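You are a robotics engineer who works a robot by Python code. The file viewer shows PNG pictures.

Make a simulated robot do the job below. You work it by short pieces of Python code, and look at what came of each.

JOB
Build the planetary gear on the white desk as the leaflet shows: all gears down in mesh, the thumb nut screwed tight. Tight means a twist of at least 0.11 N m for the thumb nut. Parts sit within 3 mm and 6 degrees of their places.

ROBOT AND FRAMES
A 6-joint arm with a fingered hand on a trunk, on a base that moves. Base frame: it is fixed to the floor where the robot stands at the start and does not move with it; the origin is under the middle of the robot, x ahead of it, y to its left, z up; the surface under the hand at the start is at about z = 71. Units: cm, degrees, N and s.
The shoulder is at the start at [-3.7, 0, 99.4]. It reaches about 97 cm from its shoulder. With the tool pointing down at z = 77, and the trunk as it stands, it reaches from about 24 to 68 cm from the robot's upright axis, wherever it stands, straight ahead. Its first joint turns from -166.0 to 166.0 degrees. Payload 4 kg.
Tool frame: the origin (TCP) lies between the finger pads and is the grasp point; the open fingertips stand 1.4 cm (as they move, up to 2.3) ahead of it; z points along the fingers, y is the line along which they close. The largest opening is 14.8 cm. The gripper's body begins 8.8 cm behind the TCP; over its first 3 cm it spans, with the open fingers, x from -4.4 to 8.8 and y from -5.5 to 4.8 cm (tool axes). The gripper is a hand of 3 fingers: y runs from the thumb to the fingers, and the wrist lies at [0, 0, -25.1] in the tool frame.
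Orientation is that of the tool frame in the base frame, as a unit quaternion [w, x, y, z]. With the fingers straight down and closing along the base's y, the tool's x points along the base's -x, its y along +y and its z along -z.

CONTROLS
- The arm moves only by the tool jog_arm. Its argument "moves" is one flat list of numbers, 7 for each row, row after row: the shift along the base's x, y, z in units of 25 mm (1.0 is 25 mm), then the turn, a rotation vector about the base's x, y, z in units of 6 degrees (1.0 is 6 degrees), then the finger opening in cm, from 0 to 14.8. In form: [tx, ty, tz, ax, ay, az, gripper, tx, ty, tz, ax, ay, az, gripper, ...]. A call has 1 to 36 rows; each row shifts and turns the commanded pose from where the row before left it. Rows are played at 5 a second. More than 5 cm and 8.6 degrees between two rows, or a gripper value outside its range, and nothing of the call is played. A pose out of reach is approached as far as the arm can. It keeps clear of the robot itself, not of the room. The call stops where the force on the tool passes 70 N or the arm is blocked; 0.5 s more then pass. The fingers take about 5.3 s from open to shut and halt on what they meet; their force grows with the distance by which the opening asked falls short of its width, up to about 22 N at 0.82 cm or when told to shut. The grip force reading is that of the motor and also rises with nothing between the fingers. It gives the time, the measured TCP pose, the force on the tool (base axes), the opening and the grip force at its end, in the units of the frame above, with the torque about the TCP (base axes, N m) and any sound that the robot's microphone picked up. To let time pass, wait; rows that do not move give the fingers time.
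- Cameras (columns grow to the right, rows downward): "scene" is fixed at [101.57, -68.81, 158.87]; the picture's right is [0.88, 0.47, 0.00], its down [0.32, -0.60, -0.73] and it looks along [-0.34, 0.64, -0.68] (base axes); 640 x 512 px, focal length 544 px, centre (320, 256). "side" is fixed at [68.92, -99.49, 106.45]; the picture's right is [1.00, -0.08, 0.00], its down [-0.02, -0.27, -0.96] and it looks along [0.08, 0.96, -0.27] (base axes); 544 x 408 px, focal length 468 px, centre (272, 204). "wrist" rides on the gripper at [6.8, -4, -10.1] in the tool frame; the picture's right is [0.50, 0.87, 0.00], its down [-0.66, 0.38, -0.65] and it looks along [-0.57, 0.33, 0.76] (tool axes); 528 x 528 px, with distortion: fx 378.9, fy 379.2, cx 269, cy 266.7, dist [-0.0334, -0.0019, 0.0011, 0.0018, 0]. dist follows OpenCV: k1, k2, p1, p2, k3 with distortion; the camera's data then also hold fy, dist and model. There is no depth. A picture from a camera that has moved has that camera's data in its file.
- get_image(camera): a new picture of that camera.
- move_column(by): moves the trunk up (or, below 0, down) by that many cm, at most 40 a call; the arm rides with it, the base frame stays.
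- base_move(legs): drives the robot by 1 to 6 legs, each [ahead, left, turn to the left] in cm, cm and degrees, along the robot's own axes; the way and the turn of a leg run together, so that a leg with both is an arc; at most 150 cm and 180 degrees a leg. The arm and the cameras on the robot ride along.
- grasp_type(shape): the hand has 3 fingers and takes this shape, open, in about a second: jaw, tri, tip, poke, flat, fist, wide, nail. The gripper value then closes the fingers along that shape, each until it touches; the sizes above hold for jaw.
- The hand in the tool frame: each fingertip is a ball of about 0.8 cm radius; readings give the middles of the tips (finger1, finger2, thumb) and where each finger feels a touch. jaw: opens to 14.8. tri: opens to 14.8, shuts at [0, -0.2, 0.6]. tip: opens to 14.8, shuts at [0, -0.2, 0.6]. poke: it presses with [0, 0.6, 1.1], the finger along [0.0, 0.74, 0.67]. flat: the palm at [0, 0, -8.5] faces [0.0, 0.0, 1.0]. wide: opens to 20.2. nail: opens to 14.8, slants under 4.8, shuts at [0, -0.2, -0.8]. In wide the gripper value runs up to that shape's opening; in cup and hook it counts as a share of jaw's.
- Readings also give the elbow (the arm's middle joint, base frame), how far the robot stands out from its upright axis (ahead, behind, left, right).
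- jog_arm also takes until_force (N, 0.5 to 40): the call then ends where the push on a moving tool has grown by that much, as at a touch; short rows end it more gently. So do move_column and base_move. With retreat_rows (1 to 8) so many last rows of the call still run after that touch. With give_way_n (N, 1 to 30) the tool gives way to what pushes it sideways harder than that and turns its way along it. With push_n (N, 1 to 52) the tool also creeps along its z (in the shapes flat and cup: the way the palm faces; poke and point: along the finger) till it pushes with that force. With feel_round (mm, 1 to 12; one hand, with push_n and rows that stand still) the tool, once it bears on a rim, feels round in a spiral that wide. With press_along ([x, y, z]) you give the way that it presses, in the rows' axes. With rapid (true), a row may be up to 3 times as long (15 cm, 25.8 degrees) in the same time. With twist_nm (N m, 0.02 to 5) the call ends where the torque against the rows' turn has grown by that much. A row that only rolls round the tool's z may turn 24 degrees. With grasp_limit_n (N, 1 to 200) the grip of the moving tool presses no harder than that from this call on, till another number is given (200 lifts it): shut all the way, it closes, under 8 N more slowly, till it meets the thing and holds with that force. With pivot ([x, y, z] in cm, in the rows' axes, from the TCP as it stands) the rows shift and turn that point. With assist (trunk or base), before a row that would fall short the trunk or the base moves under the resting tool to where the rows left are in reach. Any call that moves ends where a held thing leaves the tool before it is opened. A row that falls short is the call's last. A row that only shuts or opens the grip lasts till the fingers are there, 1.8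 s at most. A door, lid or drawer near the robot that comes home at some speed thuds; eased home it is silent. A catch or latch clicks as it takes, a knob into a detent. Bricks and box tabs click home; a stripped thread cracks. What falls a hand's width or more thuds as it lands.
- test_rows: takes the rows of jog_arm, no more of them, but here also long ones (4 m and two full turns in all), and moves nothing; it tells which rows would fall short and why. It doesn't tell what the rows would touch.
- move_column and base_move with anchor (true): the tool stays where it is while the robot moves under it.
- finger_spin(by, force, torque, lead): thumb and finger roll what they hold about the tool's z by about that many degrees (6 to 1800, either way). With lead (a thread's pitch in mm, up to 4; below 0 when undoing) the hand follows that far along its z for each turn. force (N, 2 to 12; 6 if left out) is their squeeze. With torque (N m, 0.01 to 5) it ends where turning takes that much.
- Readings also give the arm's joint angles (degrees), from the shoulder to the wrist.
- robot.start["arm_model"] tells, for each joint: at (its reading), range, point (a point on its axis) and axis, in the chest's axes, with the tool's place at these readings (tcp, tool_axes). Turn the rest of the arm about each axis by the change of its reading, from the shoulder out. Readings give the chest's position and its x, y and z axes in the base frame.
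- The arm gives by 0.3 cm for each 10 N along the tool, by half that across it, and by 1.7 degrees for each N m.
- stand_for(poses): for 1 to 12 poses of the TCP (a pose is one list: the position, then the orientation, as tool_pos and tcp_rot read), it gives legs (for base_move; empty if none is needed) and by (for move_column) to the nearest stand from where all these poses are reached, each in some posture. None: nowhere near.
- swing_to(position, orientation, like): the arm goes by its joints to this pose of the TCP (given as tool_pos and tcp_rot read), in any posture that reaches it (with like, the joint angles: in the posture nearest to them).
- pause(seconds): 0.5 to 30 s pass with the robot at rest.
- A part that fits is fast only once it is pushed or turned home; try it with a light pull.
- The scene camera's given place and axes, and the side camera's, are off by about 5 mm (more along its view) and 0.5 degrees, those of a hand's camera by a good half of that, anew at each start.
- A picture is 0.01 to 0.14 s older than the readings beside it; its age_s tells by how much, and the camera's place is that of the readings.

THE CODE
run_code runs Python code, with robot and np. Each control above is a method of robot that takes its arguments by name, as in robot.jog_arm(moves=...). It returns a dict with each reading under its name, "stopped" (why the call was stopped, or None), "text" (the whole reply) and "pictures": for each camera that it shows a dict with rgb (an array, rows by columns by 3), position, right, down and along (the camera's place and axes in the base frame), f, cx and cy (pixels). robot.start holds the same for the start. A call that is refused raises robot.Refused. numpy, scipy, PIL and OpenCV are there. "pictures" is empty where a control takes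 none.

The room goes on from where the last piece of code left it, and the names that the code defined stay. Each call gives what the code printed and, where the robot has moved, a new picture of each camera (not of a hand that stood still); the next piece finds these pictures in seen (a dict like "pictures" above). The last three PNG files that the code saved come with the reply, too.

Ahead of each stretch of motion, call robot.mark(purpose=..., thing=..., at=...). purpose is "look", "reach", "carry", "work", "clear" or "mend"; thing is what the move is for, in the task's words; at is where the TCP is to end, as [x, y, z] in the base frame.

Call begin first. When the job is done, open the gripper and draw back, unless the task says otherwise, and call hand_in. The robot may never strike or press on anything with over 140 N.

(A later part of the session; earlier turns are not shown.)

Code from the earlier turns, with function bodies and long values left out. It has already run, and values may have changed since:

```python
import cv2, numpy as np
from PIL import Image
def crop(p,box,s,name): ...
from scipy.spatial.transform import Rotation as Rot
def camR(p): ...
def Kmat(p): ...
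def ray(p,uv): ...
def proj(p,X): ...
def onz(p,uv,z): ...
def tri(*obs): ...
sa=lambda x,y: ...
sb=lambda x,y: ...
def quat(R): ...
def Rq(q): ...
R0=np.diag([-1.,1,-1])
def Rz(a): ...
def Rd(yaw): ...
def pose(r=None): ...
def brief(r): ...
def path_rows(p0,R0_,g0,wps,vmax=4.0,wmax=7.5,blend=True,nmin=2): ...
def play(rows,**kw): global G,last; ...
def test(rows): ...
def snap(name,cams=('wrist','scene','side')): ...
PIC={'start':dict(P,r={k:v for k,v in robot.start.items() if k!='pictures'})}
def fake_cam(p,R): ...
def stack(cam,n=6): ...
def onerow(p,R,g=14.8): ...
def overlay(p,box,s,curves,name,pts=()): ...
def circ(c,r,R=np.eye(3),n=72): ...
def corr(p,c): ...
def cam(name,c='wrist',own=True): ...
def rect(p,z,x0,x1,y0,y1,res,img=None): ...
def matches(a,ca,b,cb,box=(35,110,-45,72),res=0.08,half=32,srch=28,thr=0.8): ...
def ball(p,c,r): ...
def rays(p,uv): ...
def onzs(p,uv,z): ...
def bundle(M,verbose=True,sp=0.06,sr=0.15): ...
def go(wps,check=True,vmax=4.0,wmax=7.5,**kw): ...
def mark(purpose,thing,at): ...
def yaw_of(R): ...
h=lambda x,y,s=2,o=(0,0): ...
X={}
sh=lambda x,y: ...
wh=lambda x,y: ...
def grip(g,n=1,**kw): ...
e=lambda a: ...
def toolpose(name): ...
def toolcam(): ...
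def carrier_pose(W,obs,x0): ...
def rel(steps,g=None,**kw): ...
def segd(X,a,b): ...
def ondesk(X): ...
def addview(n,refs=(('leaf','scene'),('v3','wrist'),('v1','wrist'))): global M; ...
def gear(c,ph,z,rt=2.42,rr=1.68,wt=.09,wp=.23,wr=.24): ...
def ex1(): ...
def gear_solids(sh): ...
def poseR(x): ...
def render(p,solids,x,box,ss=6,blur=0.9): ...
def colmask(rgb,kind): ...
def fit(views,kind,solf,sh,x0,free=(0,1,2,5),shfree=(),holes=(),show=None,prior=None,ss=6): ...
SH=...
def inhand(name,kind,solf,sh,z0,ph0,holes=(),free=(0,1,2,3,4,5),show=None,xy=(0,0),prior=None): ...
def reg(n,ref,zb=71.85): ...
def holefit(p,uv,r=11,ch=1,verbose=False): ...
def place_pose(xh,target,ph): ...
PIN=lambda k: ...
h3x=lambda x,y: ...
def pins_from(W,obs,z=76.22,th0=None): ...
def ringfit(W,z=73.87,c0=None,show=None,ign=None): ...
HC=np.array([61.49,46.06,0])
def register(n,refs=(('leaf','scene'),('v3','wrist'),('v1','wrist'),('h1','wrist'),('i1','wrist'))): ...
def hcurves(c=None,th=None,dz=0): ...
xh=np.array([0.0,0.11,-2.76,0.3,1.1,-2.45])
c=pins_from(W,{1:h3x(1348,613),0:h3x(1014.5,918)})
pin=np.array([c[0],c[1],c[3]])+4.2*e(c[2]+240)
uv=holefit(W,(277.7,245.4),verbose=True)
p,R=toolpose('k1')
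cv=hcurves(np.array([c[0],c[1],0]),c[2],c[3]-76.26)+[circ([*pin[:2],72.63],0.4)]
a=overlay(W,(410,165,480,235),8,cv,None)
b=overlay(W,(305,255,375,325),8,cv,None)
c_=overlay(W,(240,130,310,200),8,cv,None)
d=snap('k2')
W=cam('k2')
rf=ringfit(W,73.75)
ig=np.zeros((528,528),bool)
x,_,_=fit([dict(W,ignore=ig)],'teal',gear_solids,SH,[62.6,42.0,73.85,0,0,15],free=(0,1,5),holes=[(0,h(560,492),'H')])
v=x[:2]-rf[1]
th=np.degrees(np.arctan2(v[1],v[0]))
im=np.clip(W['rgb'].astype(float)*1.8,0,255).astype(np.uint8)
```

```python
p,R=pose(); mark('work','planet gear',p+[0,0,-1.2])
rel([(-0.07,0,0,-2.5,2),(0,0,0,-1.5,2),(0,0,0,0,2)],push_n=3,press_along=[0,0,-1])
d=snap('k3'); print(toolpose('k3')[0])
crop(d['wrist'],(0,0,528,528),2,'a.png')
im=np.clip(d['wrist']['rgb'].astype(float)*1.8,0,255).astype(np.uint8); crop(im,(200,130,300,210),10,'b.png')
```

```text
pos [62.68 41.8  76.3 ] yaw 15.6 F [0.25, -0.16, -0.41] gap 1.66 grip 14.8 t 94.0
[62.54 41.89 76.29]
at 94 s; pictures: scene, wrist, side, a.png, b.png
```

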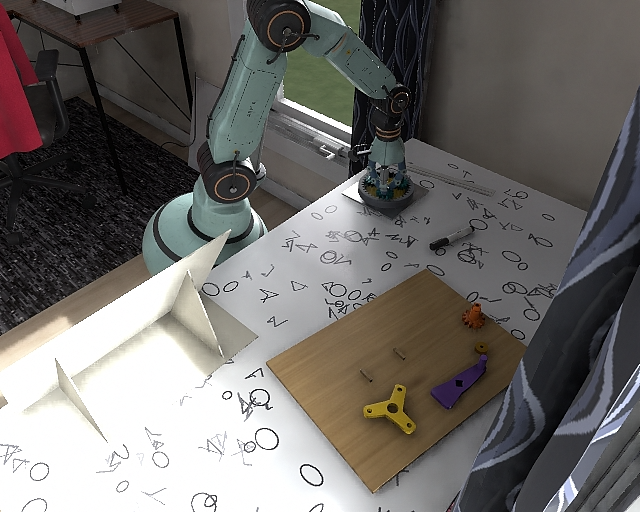

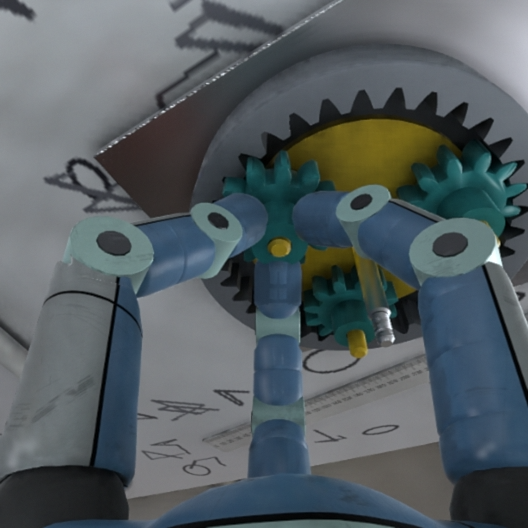

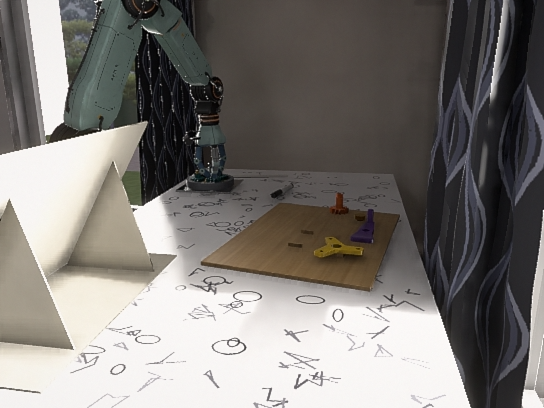

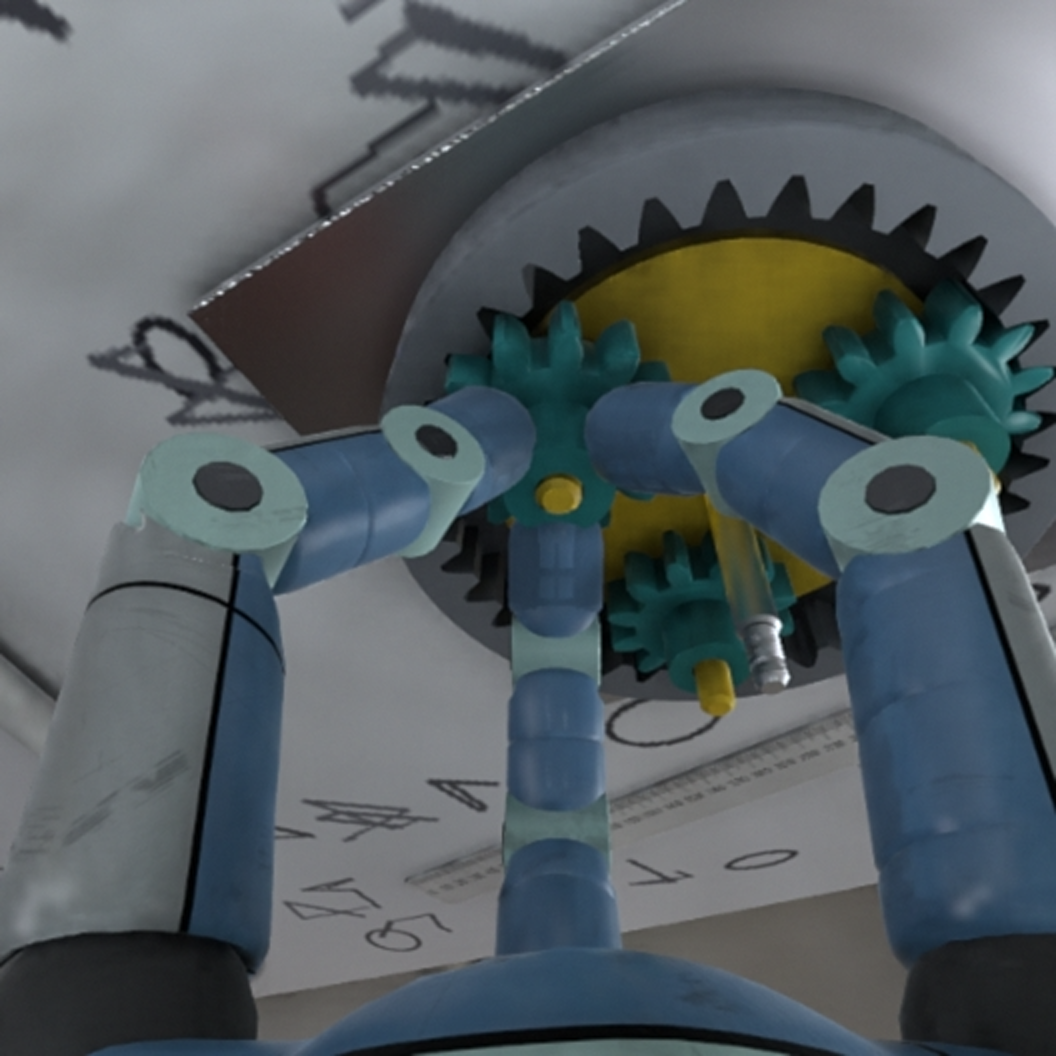

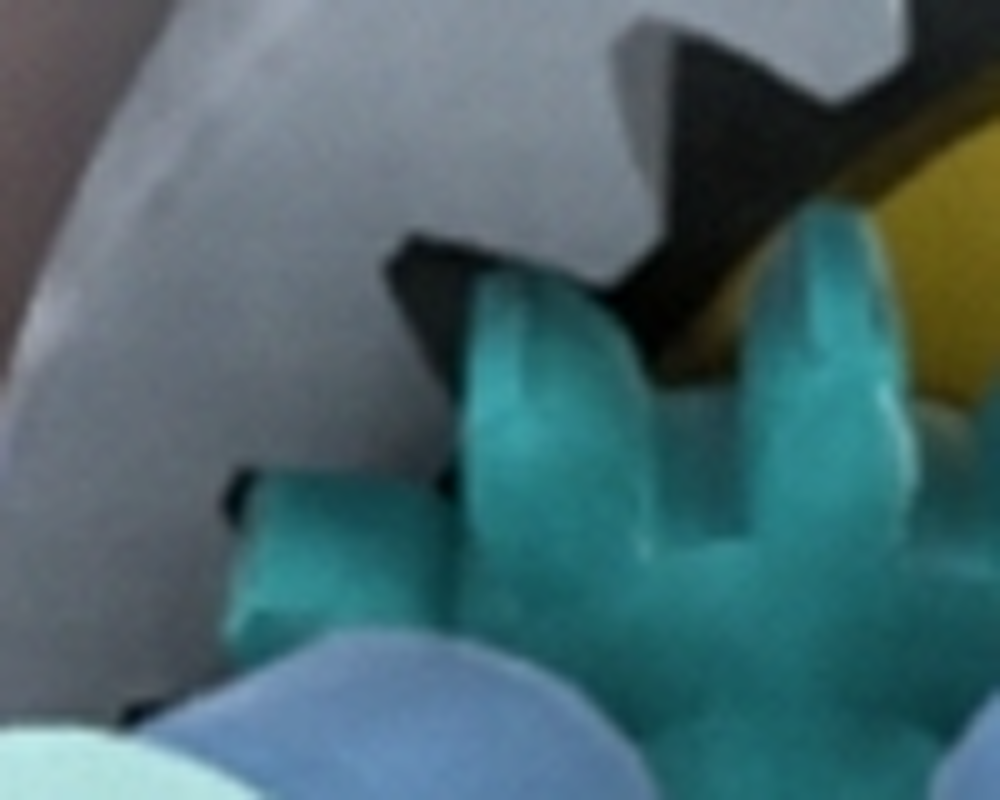

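```python
mark('carry','planet gear',pose()[0]+[0,0,-0.85])
rel([(0,0,-0.95,0,3)],until_force=3)
p,R=pose()
mark('clear','planet gear',p+[0,0,6])
grip(3.0); d=snap('k4')
crop(d['wrist'],(0,0,528,400),3,'a.png')
SS=dict(SH,H=3.9,H2=4.8,sq=0.68,sqa=0.,rh=0.98)
vs=[cam('p2a'),cam('c6'),cam('v3'),cam('leaf','scene')]
best=min((fit(vs,'orange',gear_solids,SS,[*X['sun'][:2],71.9,0,0,a]) for a in(0,10,20)),key=lambda r:r[2]); print(best[0],best[2])
xs=best[0]
ims=[]
for p_,z,c in((cam('p2a'),76.68,X['sun']),(cam('v3'),76.68,X['sun']),(cam('c1'),72.7,X['crankhole']),(cam('leaf','scene'),72.7,X['crankhole'])):
    ims.append(np.clip(rect(p_,z,c[0]-2,c[0]+2,c[1]-2,c[1]+2,0.01)[:400,:400]*2.0,0,255).astype(np.uint8))
Image.fromarray(np.hstack(ims)).save('b.png')
ims=[]
for p_ in(cam('c1'),cam('leaf','scene'),cam('p3a')):
    c=X['crankhole']; ims.append(np.clip(rect(p_,72.7,c[0]-6,c[0]+6,c[1]-8,c[1]+8,0.022)*1.8,0,255).astype(np.uint8))
Image.fromarray(np.hstack(ims)).save('c.png')
```

```text
STOPPED stopped in row 3: the force on the tool changed by as much as was asked; the commanded pose now lies on the row's line, as far along as the tool got
pos [62.64 41.94 75.44] yaw 15.6 F [0.0, -0.6, 2.5] gap 1.62 grip 15.0 t 95.4
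[95.3  11.84 71.7   0.    0.   25.35] 510.6937561035156
at 97 s; pictures: scene, wrist, side, a.png, b.png, c.png
```

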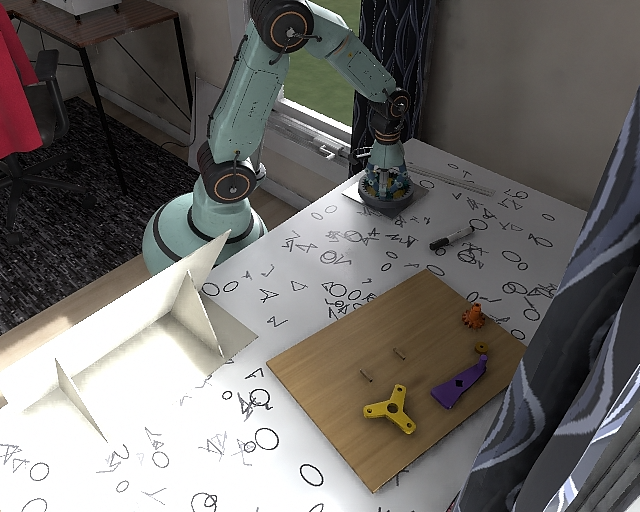

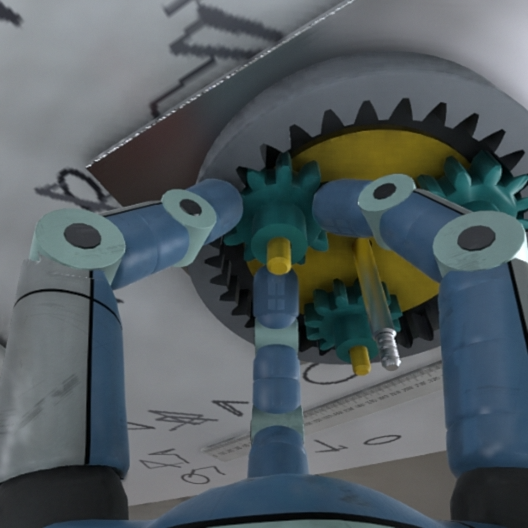

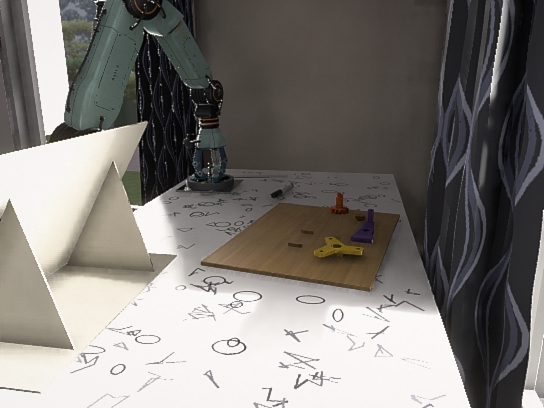

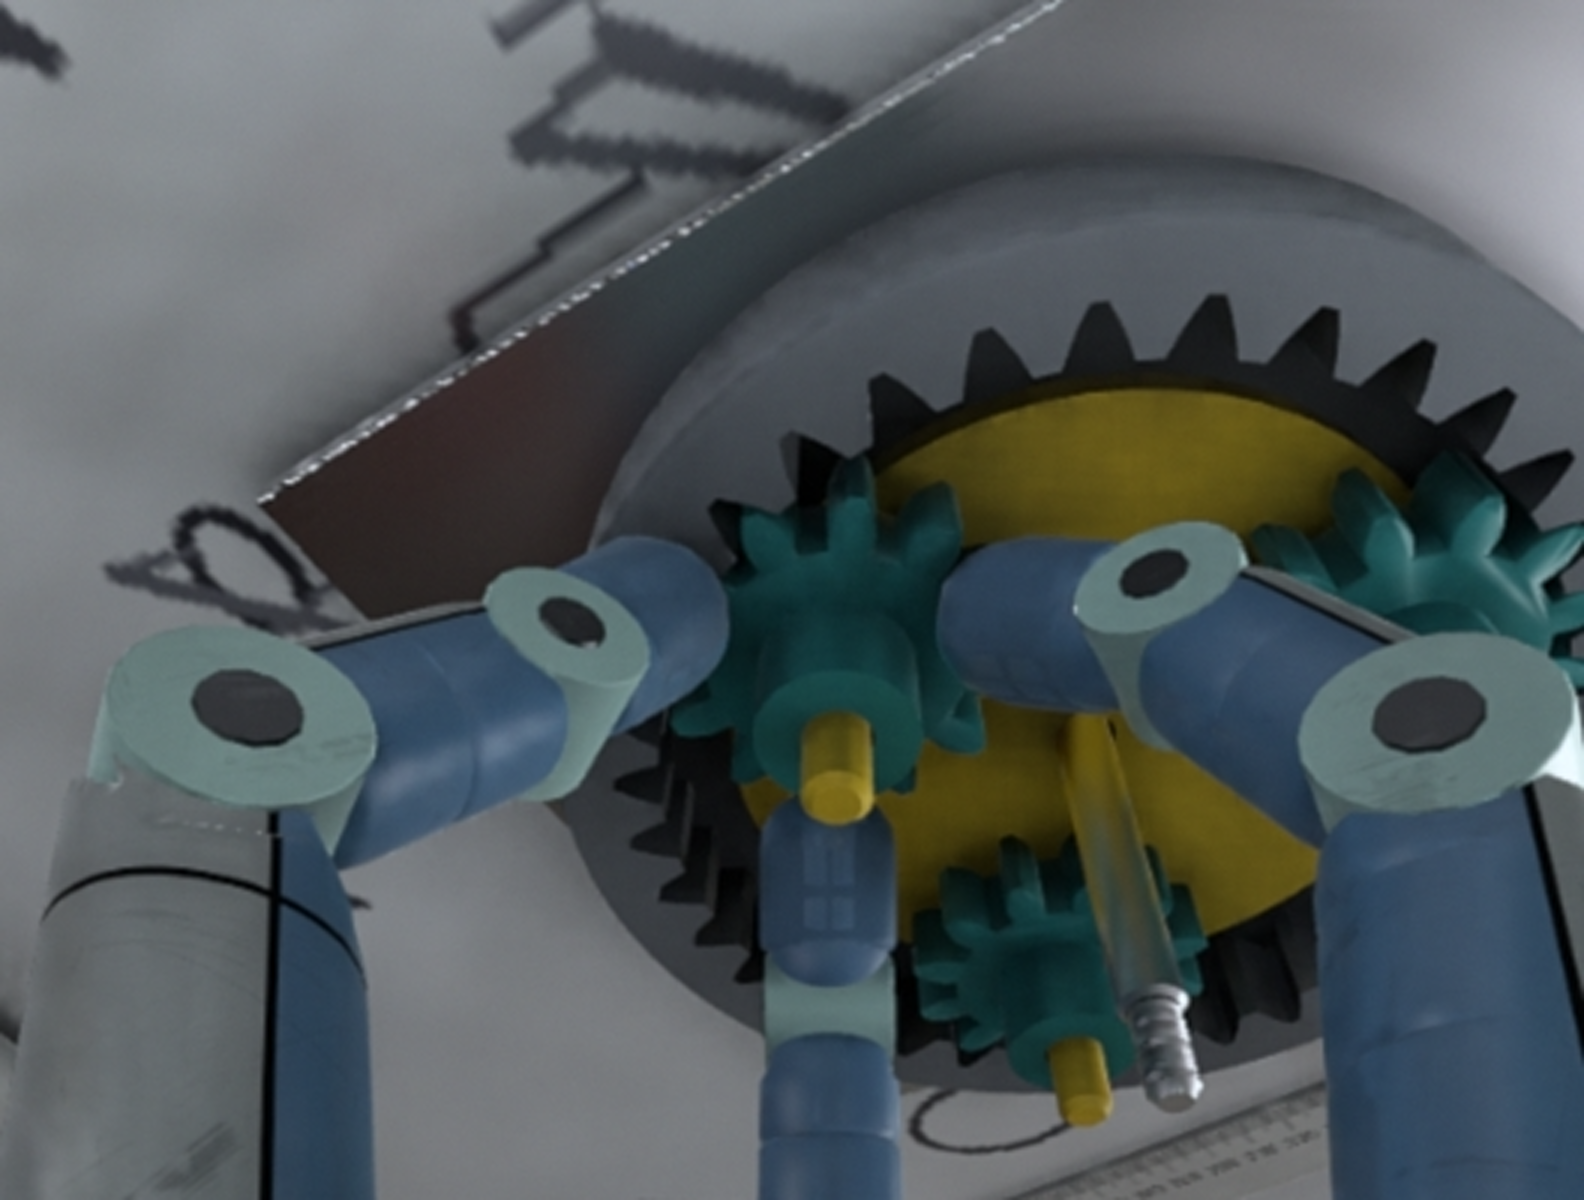

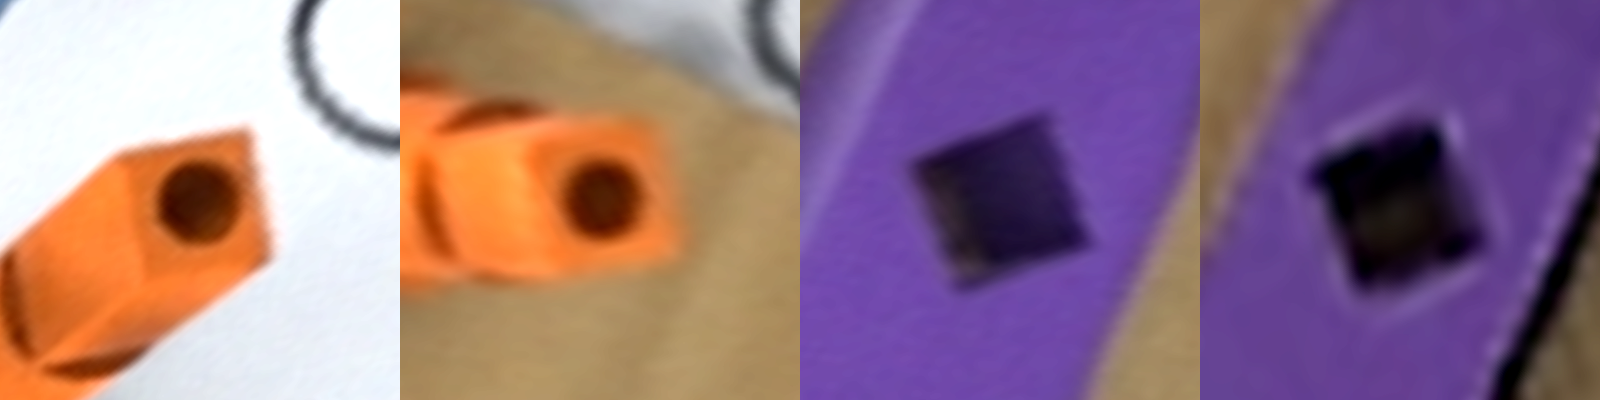

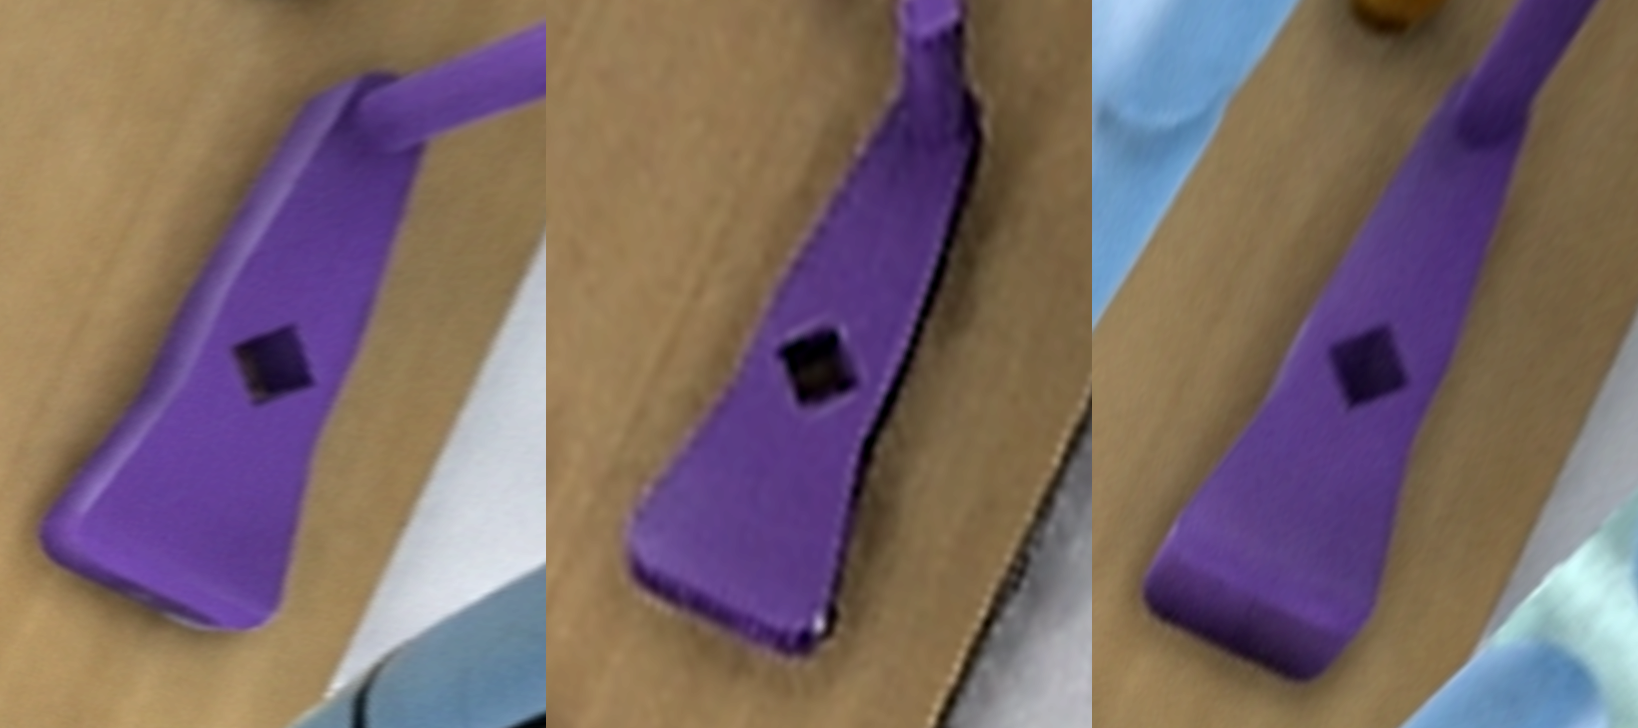

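```python
def colmask(rgb,kind):
    f=cv2.GaussianBlur(rgb.astype(np.float32),(0,0),0.5); r,g,b=f[...,0],f[...,1],f[...,2]; s=r+g+b+6
    if kind=='teal': m=np.clip(((g-r)/s-0.04)/0.17,0,1)*((b-g)/s<0.07)
    if kind=='orange': m=np.clip(((r-g)/s-0.13)/0.16,0,1)
    if kind=='yellow': m=np.clip(((g-b)/s-0.16)/0.12,0,1)*((r-g)/s<0.16)*(r>g)
    if kind=='purple': m=np.clip(((b-g)/s+0.02)/0.16,0,1)*(r>g)
    fing=((b-g)/s>0.05)&((b-r)/s>0.10)&(g>r)
    fing=cv2.morphologyEx(fing.astype(np.uint8),cv2.MORPH_OPEN,np.ones((3,3)))
    kn=cv2.morphologyEx((((g-r)/s>0.02)&((g-r)/s<0.12)&(b>r)&(g>b)&(s>130)).astype(np.uint8),cv2.MORPH_OPEN,np.ones((5,5)))
    return m.astype(np.float32),cv2.dilate(fing|kn,np.ones((7,7)))>0
register('k4'); W=cam('k4'); print(ringfit(W,73.75),pins_from(W,{2:h3x(837,801),0:h3x(1088,1111)}),onz(W,h3x(1177,1097),78.5))
p,R=pose(); x=X['sun']; mark('reach','sun gear',(x[0],x[1],75.4))
go([(p+[0,0,6.3],R,3.8),([x[0]-.7,x[1]+.7,81.5],Rd(35.4),3.8),([x[0],x[1],79],Rd(35.4),3.8)])
d=snap('s1'); register('s1')
crop(d['wrist'],(0,0,528,528),2,'a.png')
uv=holefit(d['wrist'],proj(cam('s1'),x)[0],10,ch=0,verbose=True)
SS=dict(SH,H=3.9,H2=4.8,sq=0.68,sqa=-15.,rh=0.98)
xs,SS,c=fit([cam('s1'),cam('p2a'),cam('v3'),cam('leaf','scene'),cam('leaf','side')],'orange',gear_solids,SS,[*x[:2],71.9,0,0,25.35],shfree=list(SS),holes=[(0,uv,'H2'),(1,h(405,773.5),'H2'),(2,h(193,524),'H2')],show='b.png'); print(xs,SS,c)
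xh=inhand('s1','orange',gear_solids,SS,-7,-10,[(0,uv,'H2')],free=(0,1,2,5))[0];print(xh,toolpose('s1')[0])
```

```text
reg k4 6 [ 0.05 -0.1   0.07  0.04  0.02 -0.  ] 0.19
(np.float64(5.203364112516479), array([61.49, 46.08]), 13, np.float64(0.03508336544392272)) [61.4  46.07 47.6  76.21] [61.55 46.29 78.5 ]
15 rows; pos [95.2  11.7  78.98] err [ 0.04 -0.06 -0.02] rot err [ 0.18  0.18 -0.02] F [-1.3, 0.1, -0.9] gap 3.68 grip 0.0
reg s1 25 [ 0.11 -0.04 -0.1   0.02  0.   -0.01] 0.1
hole [272.65 211.49] [18.11 21.59]
[95.21 11.79 71.87  0.    0.   25.44] {'rt': 2.3498925967575603, 'rr': 1.4043998888962128, 'wt': 0.09222431466092194, 'wp': 0.3324371623516688, 'wr': 0.4342402976155626, 't': 1.023515880884426, 'rh': 0.8807481135384777, 'H': 3.747088185586548, 'H2': 4.729639406431288, 'sq': 0.6317968636494676, 'sqa': -13.684404868125595} 164.58546952447048
[ 0.07 -0.11 -7.    0.    0.   -9.87] [95.09 11.79 78.92]
at 100 s; pictures: scene, wrist, side, a.png, b.png
```

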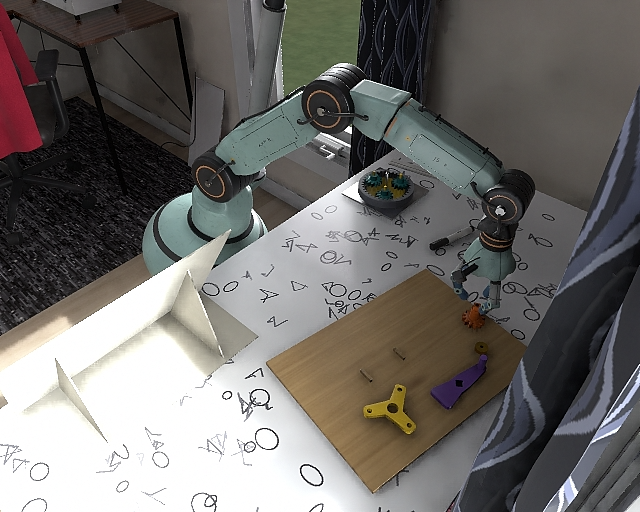

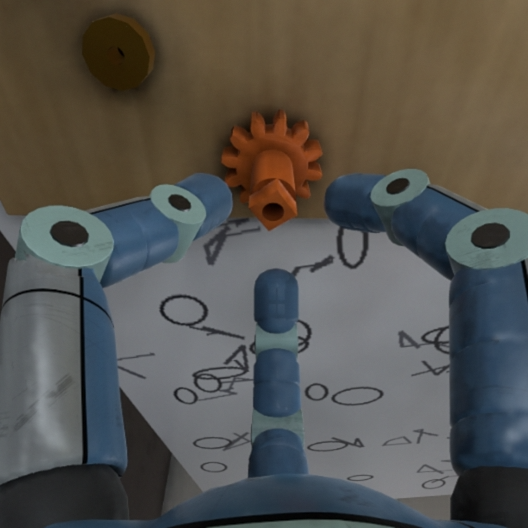

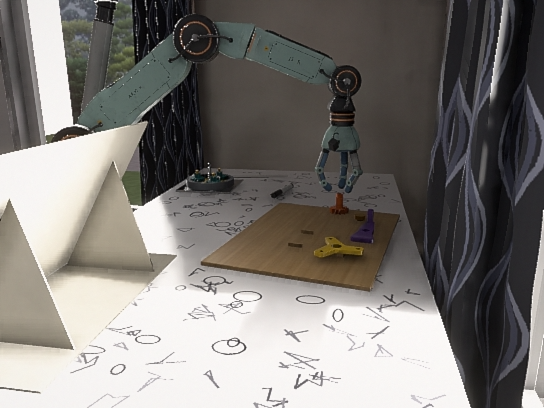

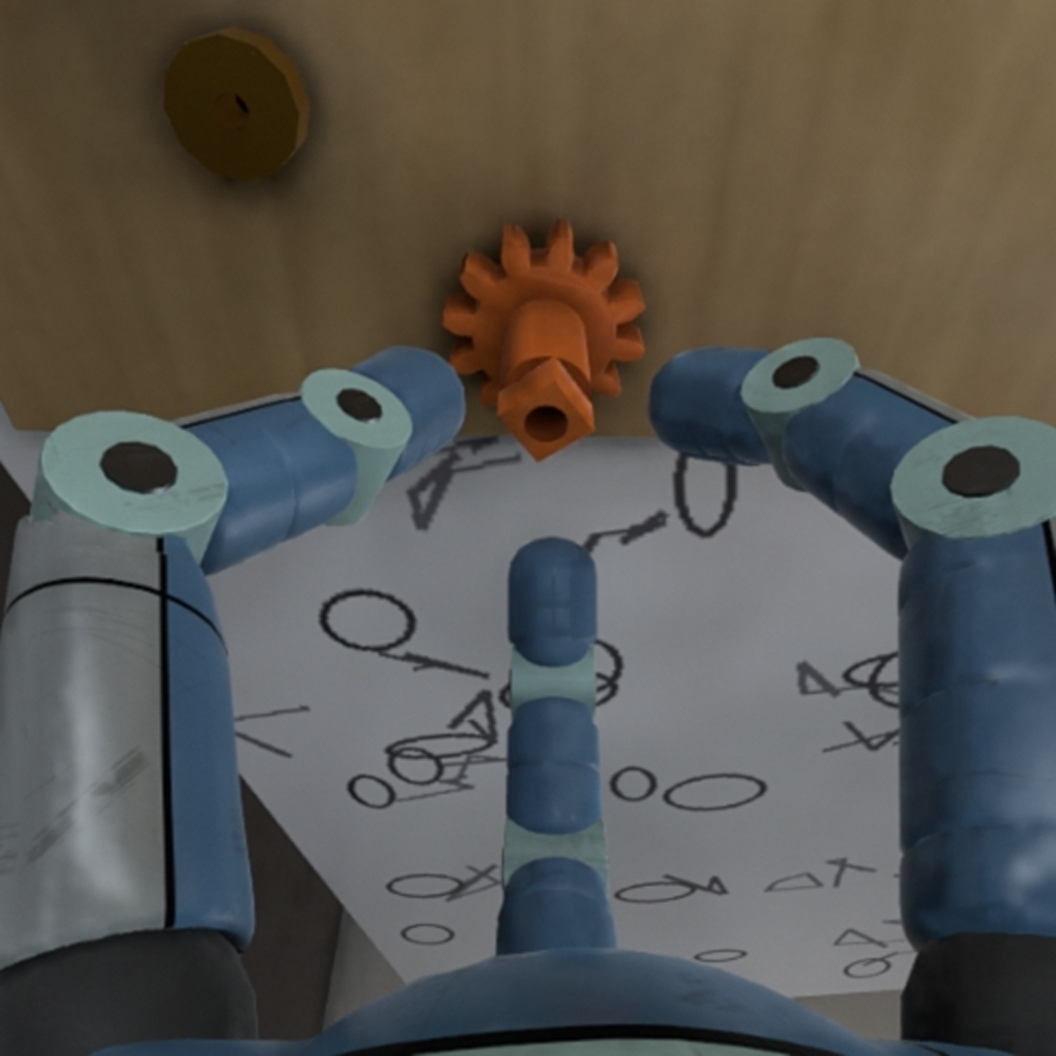

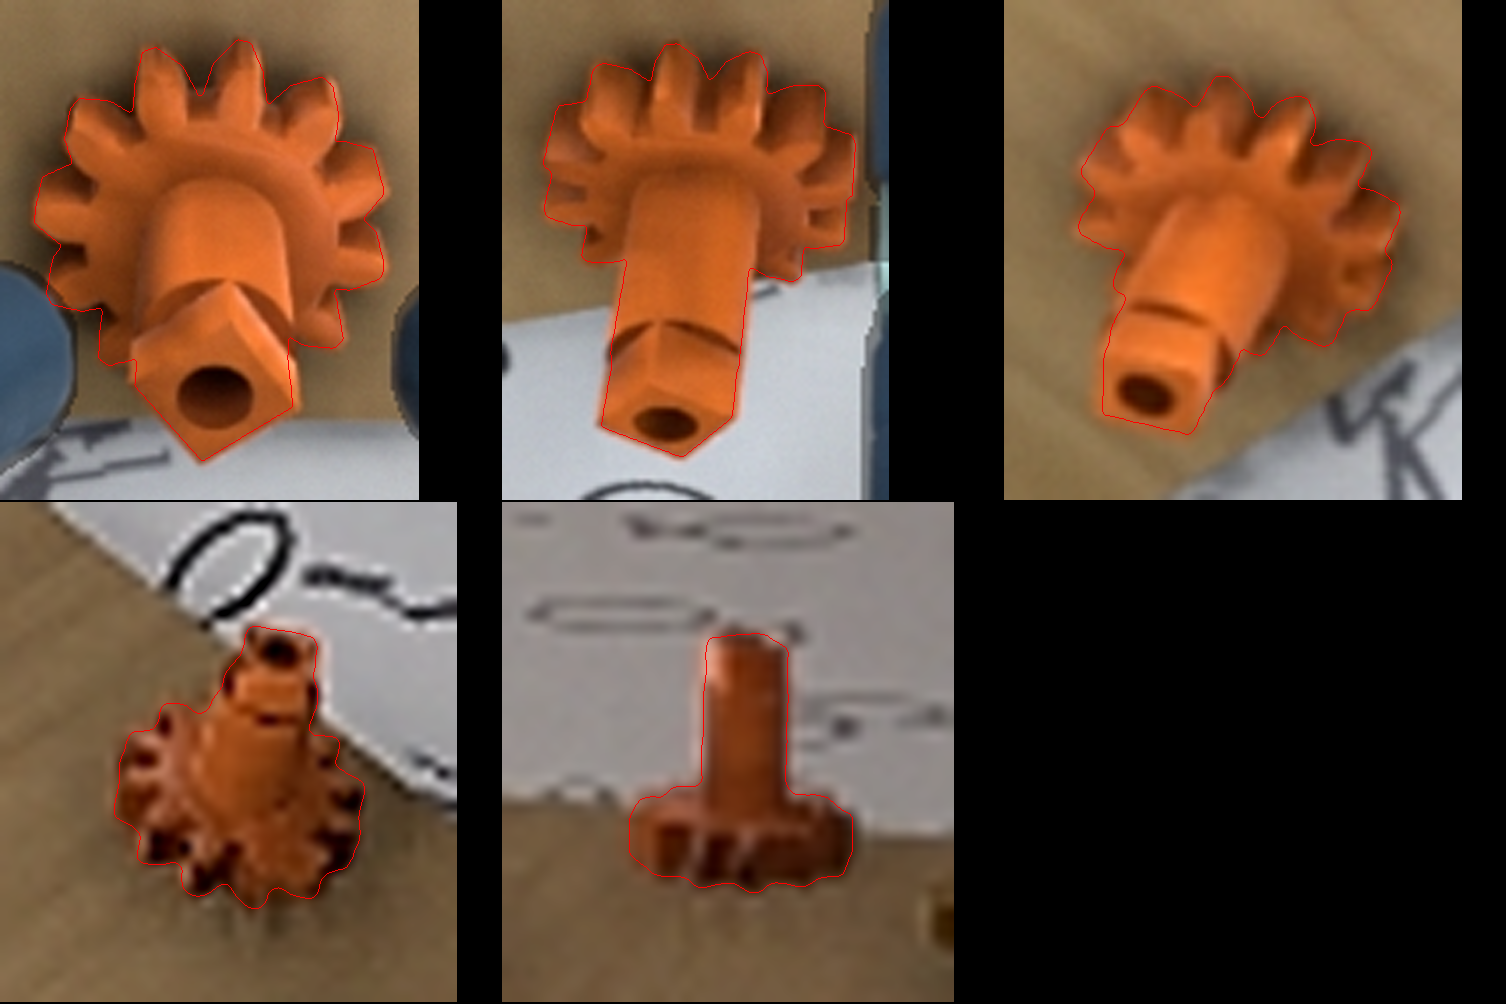

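```python
SS['sqa']=-15.
dv=Rz(35.4)@[xh[0]-.02,xh[1]-.02,0]
rel([(dv[0],dv[1],-2.8,0,3),(0,0,-0.7,0,1)])
r=grip(0,2); print(r['finger_gap'],r['grip_force'],r['fingertips'],r.get('touch'))
snap('s2')
if r['finger_gap']<2.2 and r['finger_gap']>1.1:
    mark('carry','sun gear',(*HC[:2],76.2))
    rel([(0,0,0.6,0,1),(-0.3,0.3,3,0,2)])
d=snap('s3')
for n in('s2','s3'):
    uv=holefit(PIC[n]['wrist'],proj(toolcam(),[0,0,-1.25])[0],12,ch=0,verbose=True)
    xh=inhand(n,'orange',gear_solids,SS,-3.5,-10,[(0,uv,'H2')],show='b.png')[0]; print(xh)
crop(d['wrist'],(0,0,528,528),2,'a.png')
```

```text
pos [95.36 11.65 75.57] yaw 35.4 F [0.2, 0.4, -0.8] gap 3.68 grip 0.2 t 101.0
1.42 10.7 [[1.34, 0.78, 0.43], [-1.15, 0.72, 0.64], [0.02, -1.5, 0.64]] [[0.87, 0.3, 0.43], [-0.74, 0.28, 0.62], [0.03, -0.87, 0.55]]
pos [95.2  11.76 79.15] yaw 35.4 F [-0.4, 0.6, -0.4] gap 1.47 grip 10.9 t 103.9
hole [277.07 267.29] [20.16 26.58]
[-0.12 -0.02 -3.58  0.13  0.79 -8.43]
hole [275.27 267.3 ] [20.11 26.59]
[-0.11 -0.04 -3.59  0.5   1.12 -9.03]
at 104 s; pictures: scene, wrist, side, b.png, a.png
```

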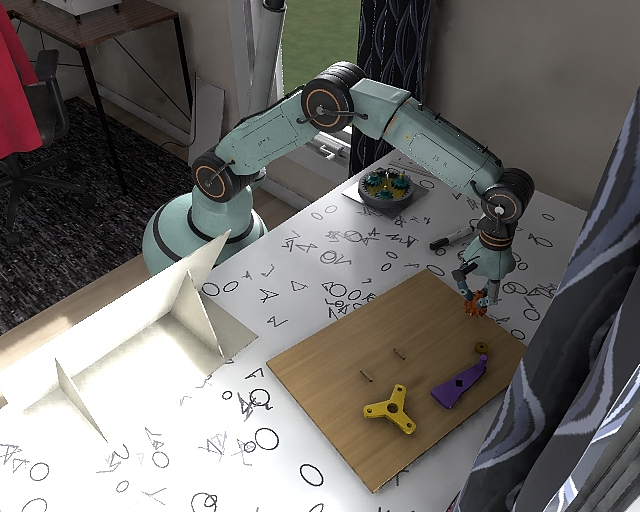

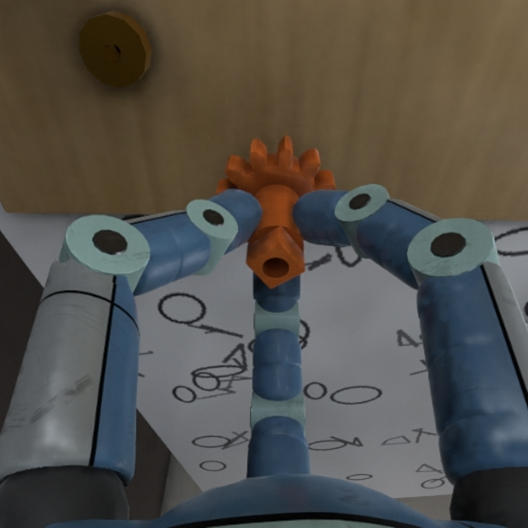

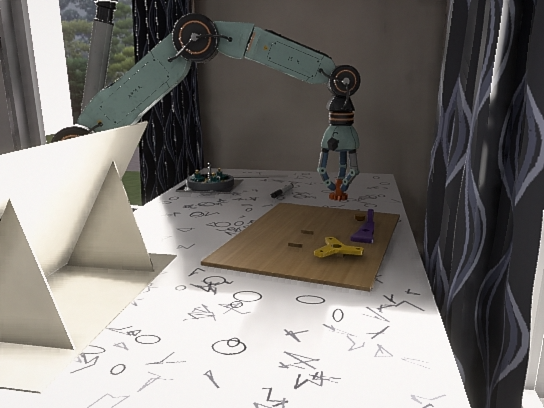

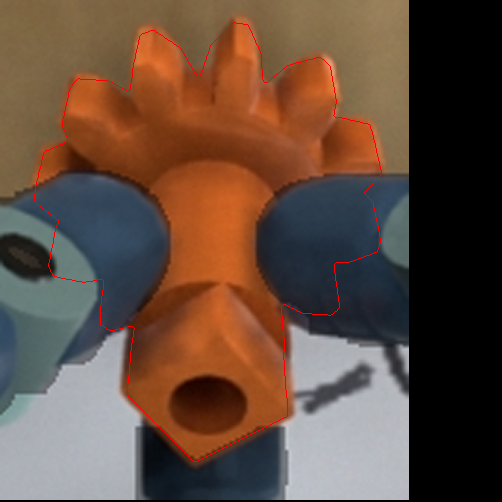

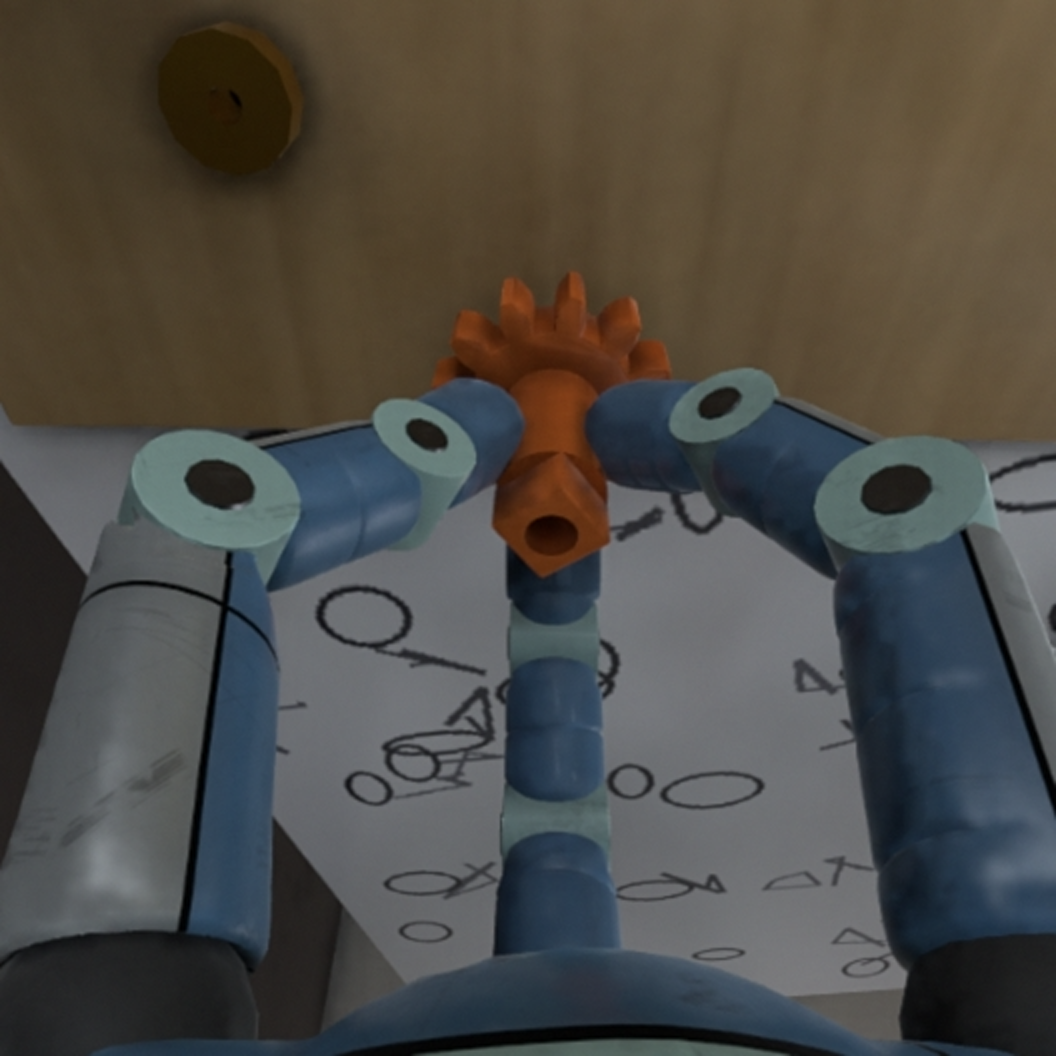

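```python
TH=47.0; HC=np.array([61.48,46.08,0])
xh[3:5]*=0.8
pt,Rt=place_pose(xh,HC+[0,0,79.15],60.25+4*(TH-45.25)); print(pt,yaw_of(Rt))
p,R=pose()
go([(p+[-2.5,2.5,4],R,0),(pt+[0.8,-0.8,1.5],Rt,0),(pt,Rt,0)])
d=snap('s4'); uv=holefit(d['wrist'],(275.3,267.3),12,ch=0,verbose=True)
register('s4')
overlay(cam('s4'),(0,0,528,400),3,hcurves(),'a.png'); print(ringfit(cam('s4'),73.75))
print(inhand('s4','orange',gear_solids,SS,-3.5,-10,[(0,uv,'H2')],show='b.png')[0])
```

```text
[61.43 46.15 82.74] 76.2778133288443
15 rows; pos [61.06 46.38 82.87] err [-0.37  0.23  0.13] rot err [-0.05 -0.14 -0.09] F [0.9, -0.2, -0.5] gap 1.47 grip 14.8
hole [273.54 267.08] [20.07 26.51]
few matches 0
(np.float64(5.178449458842221), array([61.3 , 45.97]), 9, np.float64(0.019500541103860965))
[-0.02  0.05 -3.75  1.33  1.75 -8.33]
at 107 s; pictures: scene, wrist, side, a.png, b.png
```

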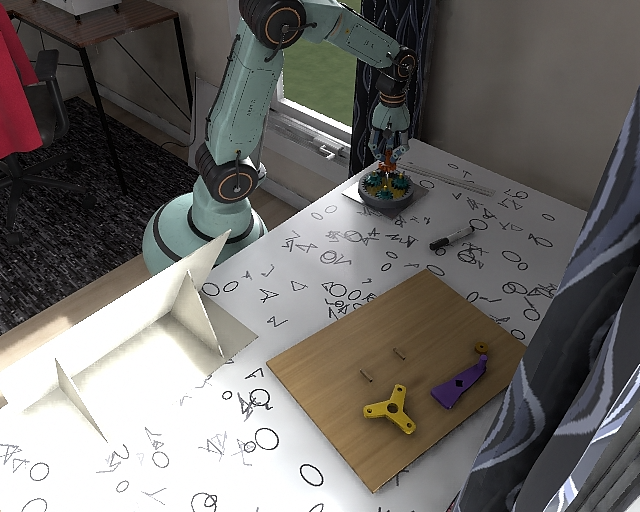

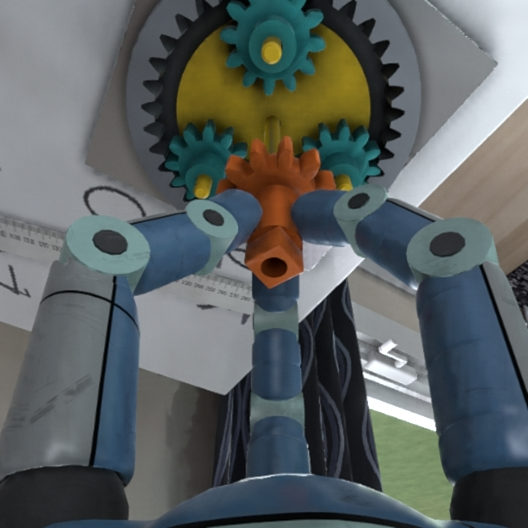

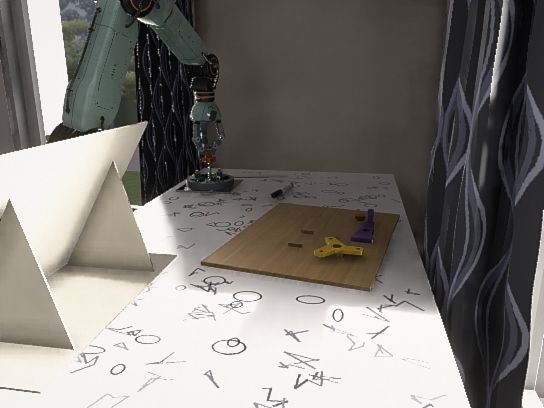

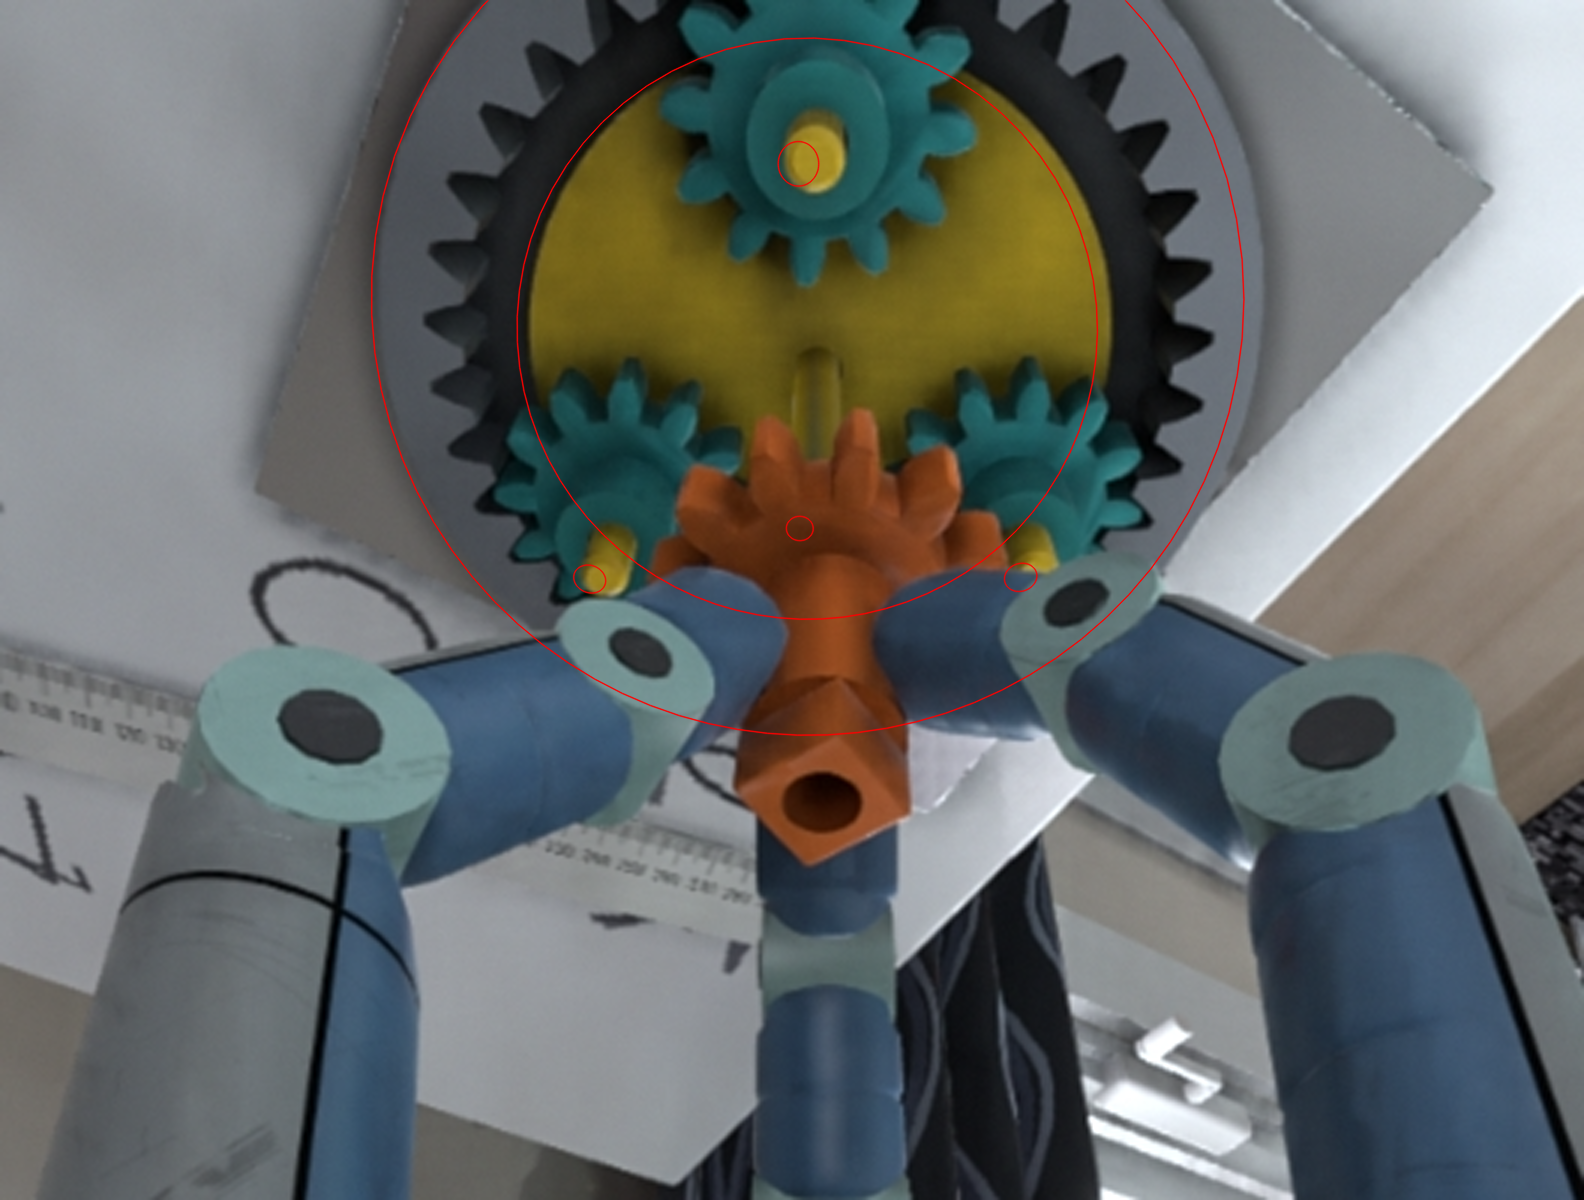

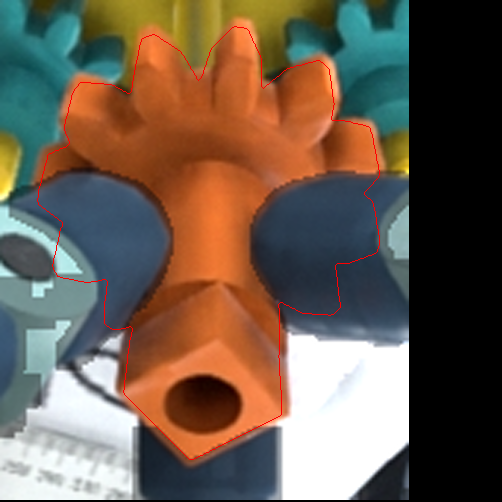

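```python
W=cam('s4'); p,R=toolpose('s4'); print(p,yaw_of(R),Rot.from_matrix(R@Rd(yaw_of(R)).T).as_rotvec(degrees=True))
c=pins_from(W,{2:h3x(814.5,161),0:h3x(603,580)}); print(c)
print('base',onz(W,h3x(817,375),72.63))
org=cv2.dilate((colmask(W['rgb'],'orange')[0]>.3).astype(np.uint8),np.ones((7,7)))>0
for k in range(3):
    pc=np.array([c[0],c[1],0])+4.2*e(c[2]+120*k)
    ig=org.copy().astype(np.uint8)
    cv2.fillConvexPoly(ig,cv2.convexHull(np.round(proj(W,np.vstack([circ(pc+[0,0,75.1],.6),circ(pc+[0,0,76.3],.6)]))).astype(np.int32)),1)
    inner=np.zeros((528,528),np.uint8); cv2.fillConvexPoly(inner,np.round(proj(W,circ([c[0],c[1],73.75],5.7))).astype(np.int32),1)
    x,_,_=fit([dict(W,ignore=(ig>0)|(inner==0))],'teal',gear_solids,SH,[pc[0],pc[1],72.7,0,0,11],free=(0,1,5))
    v=x[:2]-c[:2]; th=np.degrees(np.arctan2(v[1],v[0]))%120; print(k,x,th,'sun phase',(2*th-(x[5]+30)+15))
x,_,_=fit([W],'orange',gear_solids,SS,[61.3,46.1,p[2]-3.57,0,0,67.5],free=(0,1,3,4,5),holes=[(0,uv,'H2')]); print(x)
print('top hole',onz(W,uv,p[2]-3.57+4.75))
overlay(W,(110,0,440,220),4.5,hcurves(np.array([c[0],c[1],0]),c[2],c[3]-76.26)+[circ([c[0],c[1],72.63],.4)],'a.png');
```

```text
[60.94 46.35 82.84] 76.17258760022523 [ 0.63 -0.66  0.  ]
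[61.26 45.99 47.3  76.26]
base [61.27 46.05 72.63]
0 [64.23 49.05 72.7   0.    0.    8.1 ] 45.83103293431696 sun phase 68.56350588486833
1 [57.11 46.92 72.7   0.    0.   14.84] 47.4049022555584 sun phase 64.97409671379415
2 [62.48 41.97 72.7   0.    0.   11.84] 46.89244115488778 sun phase 66.94680877896928
[60.95 46.32 79.27  0.37  1.38 67.83]
top hole [61.07 46.28 84.02]
at 107 s; pictures: a.png
```

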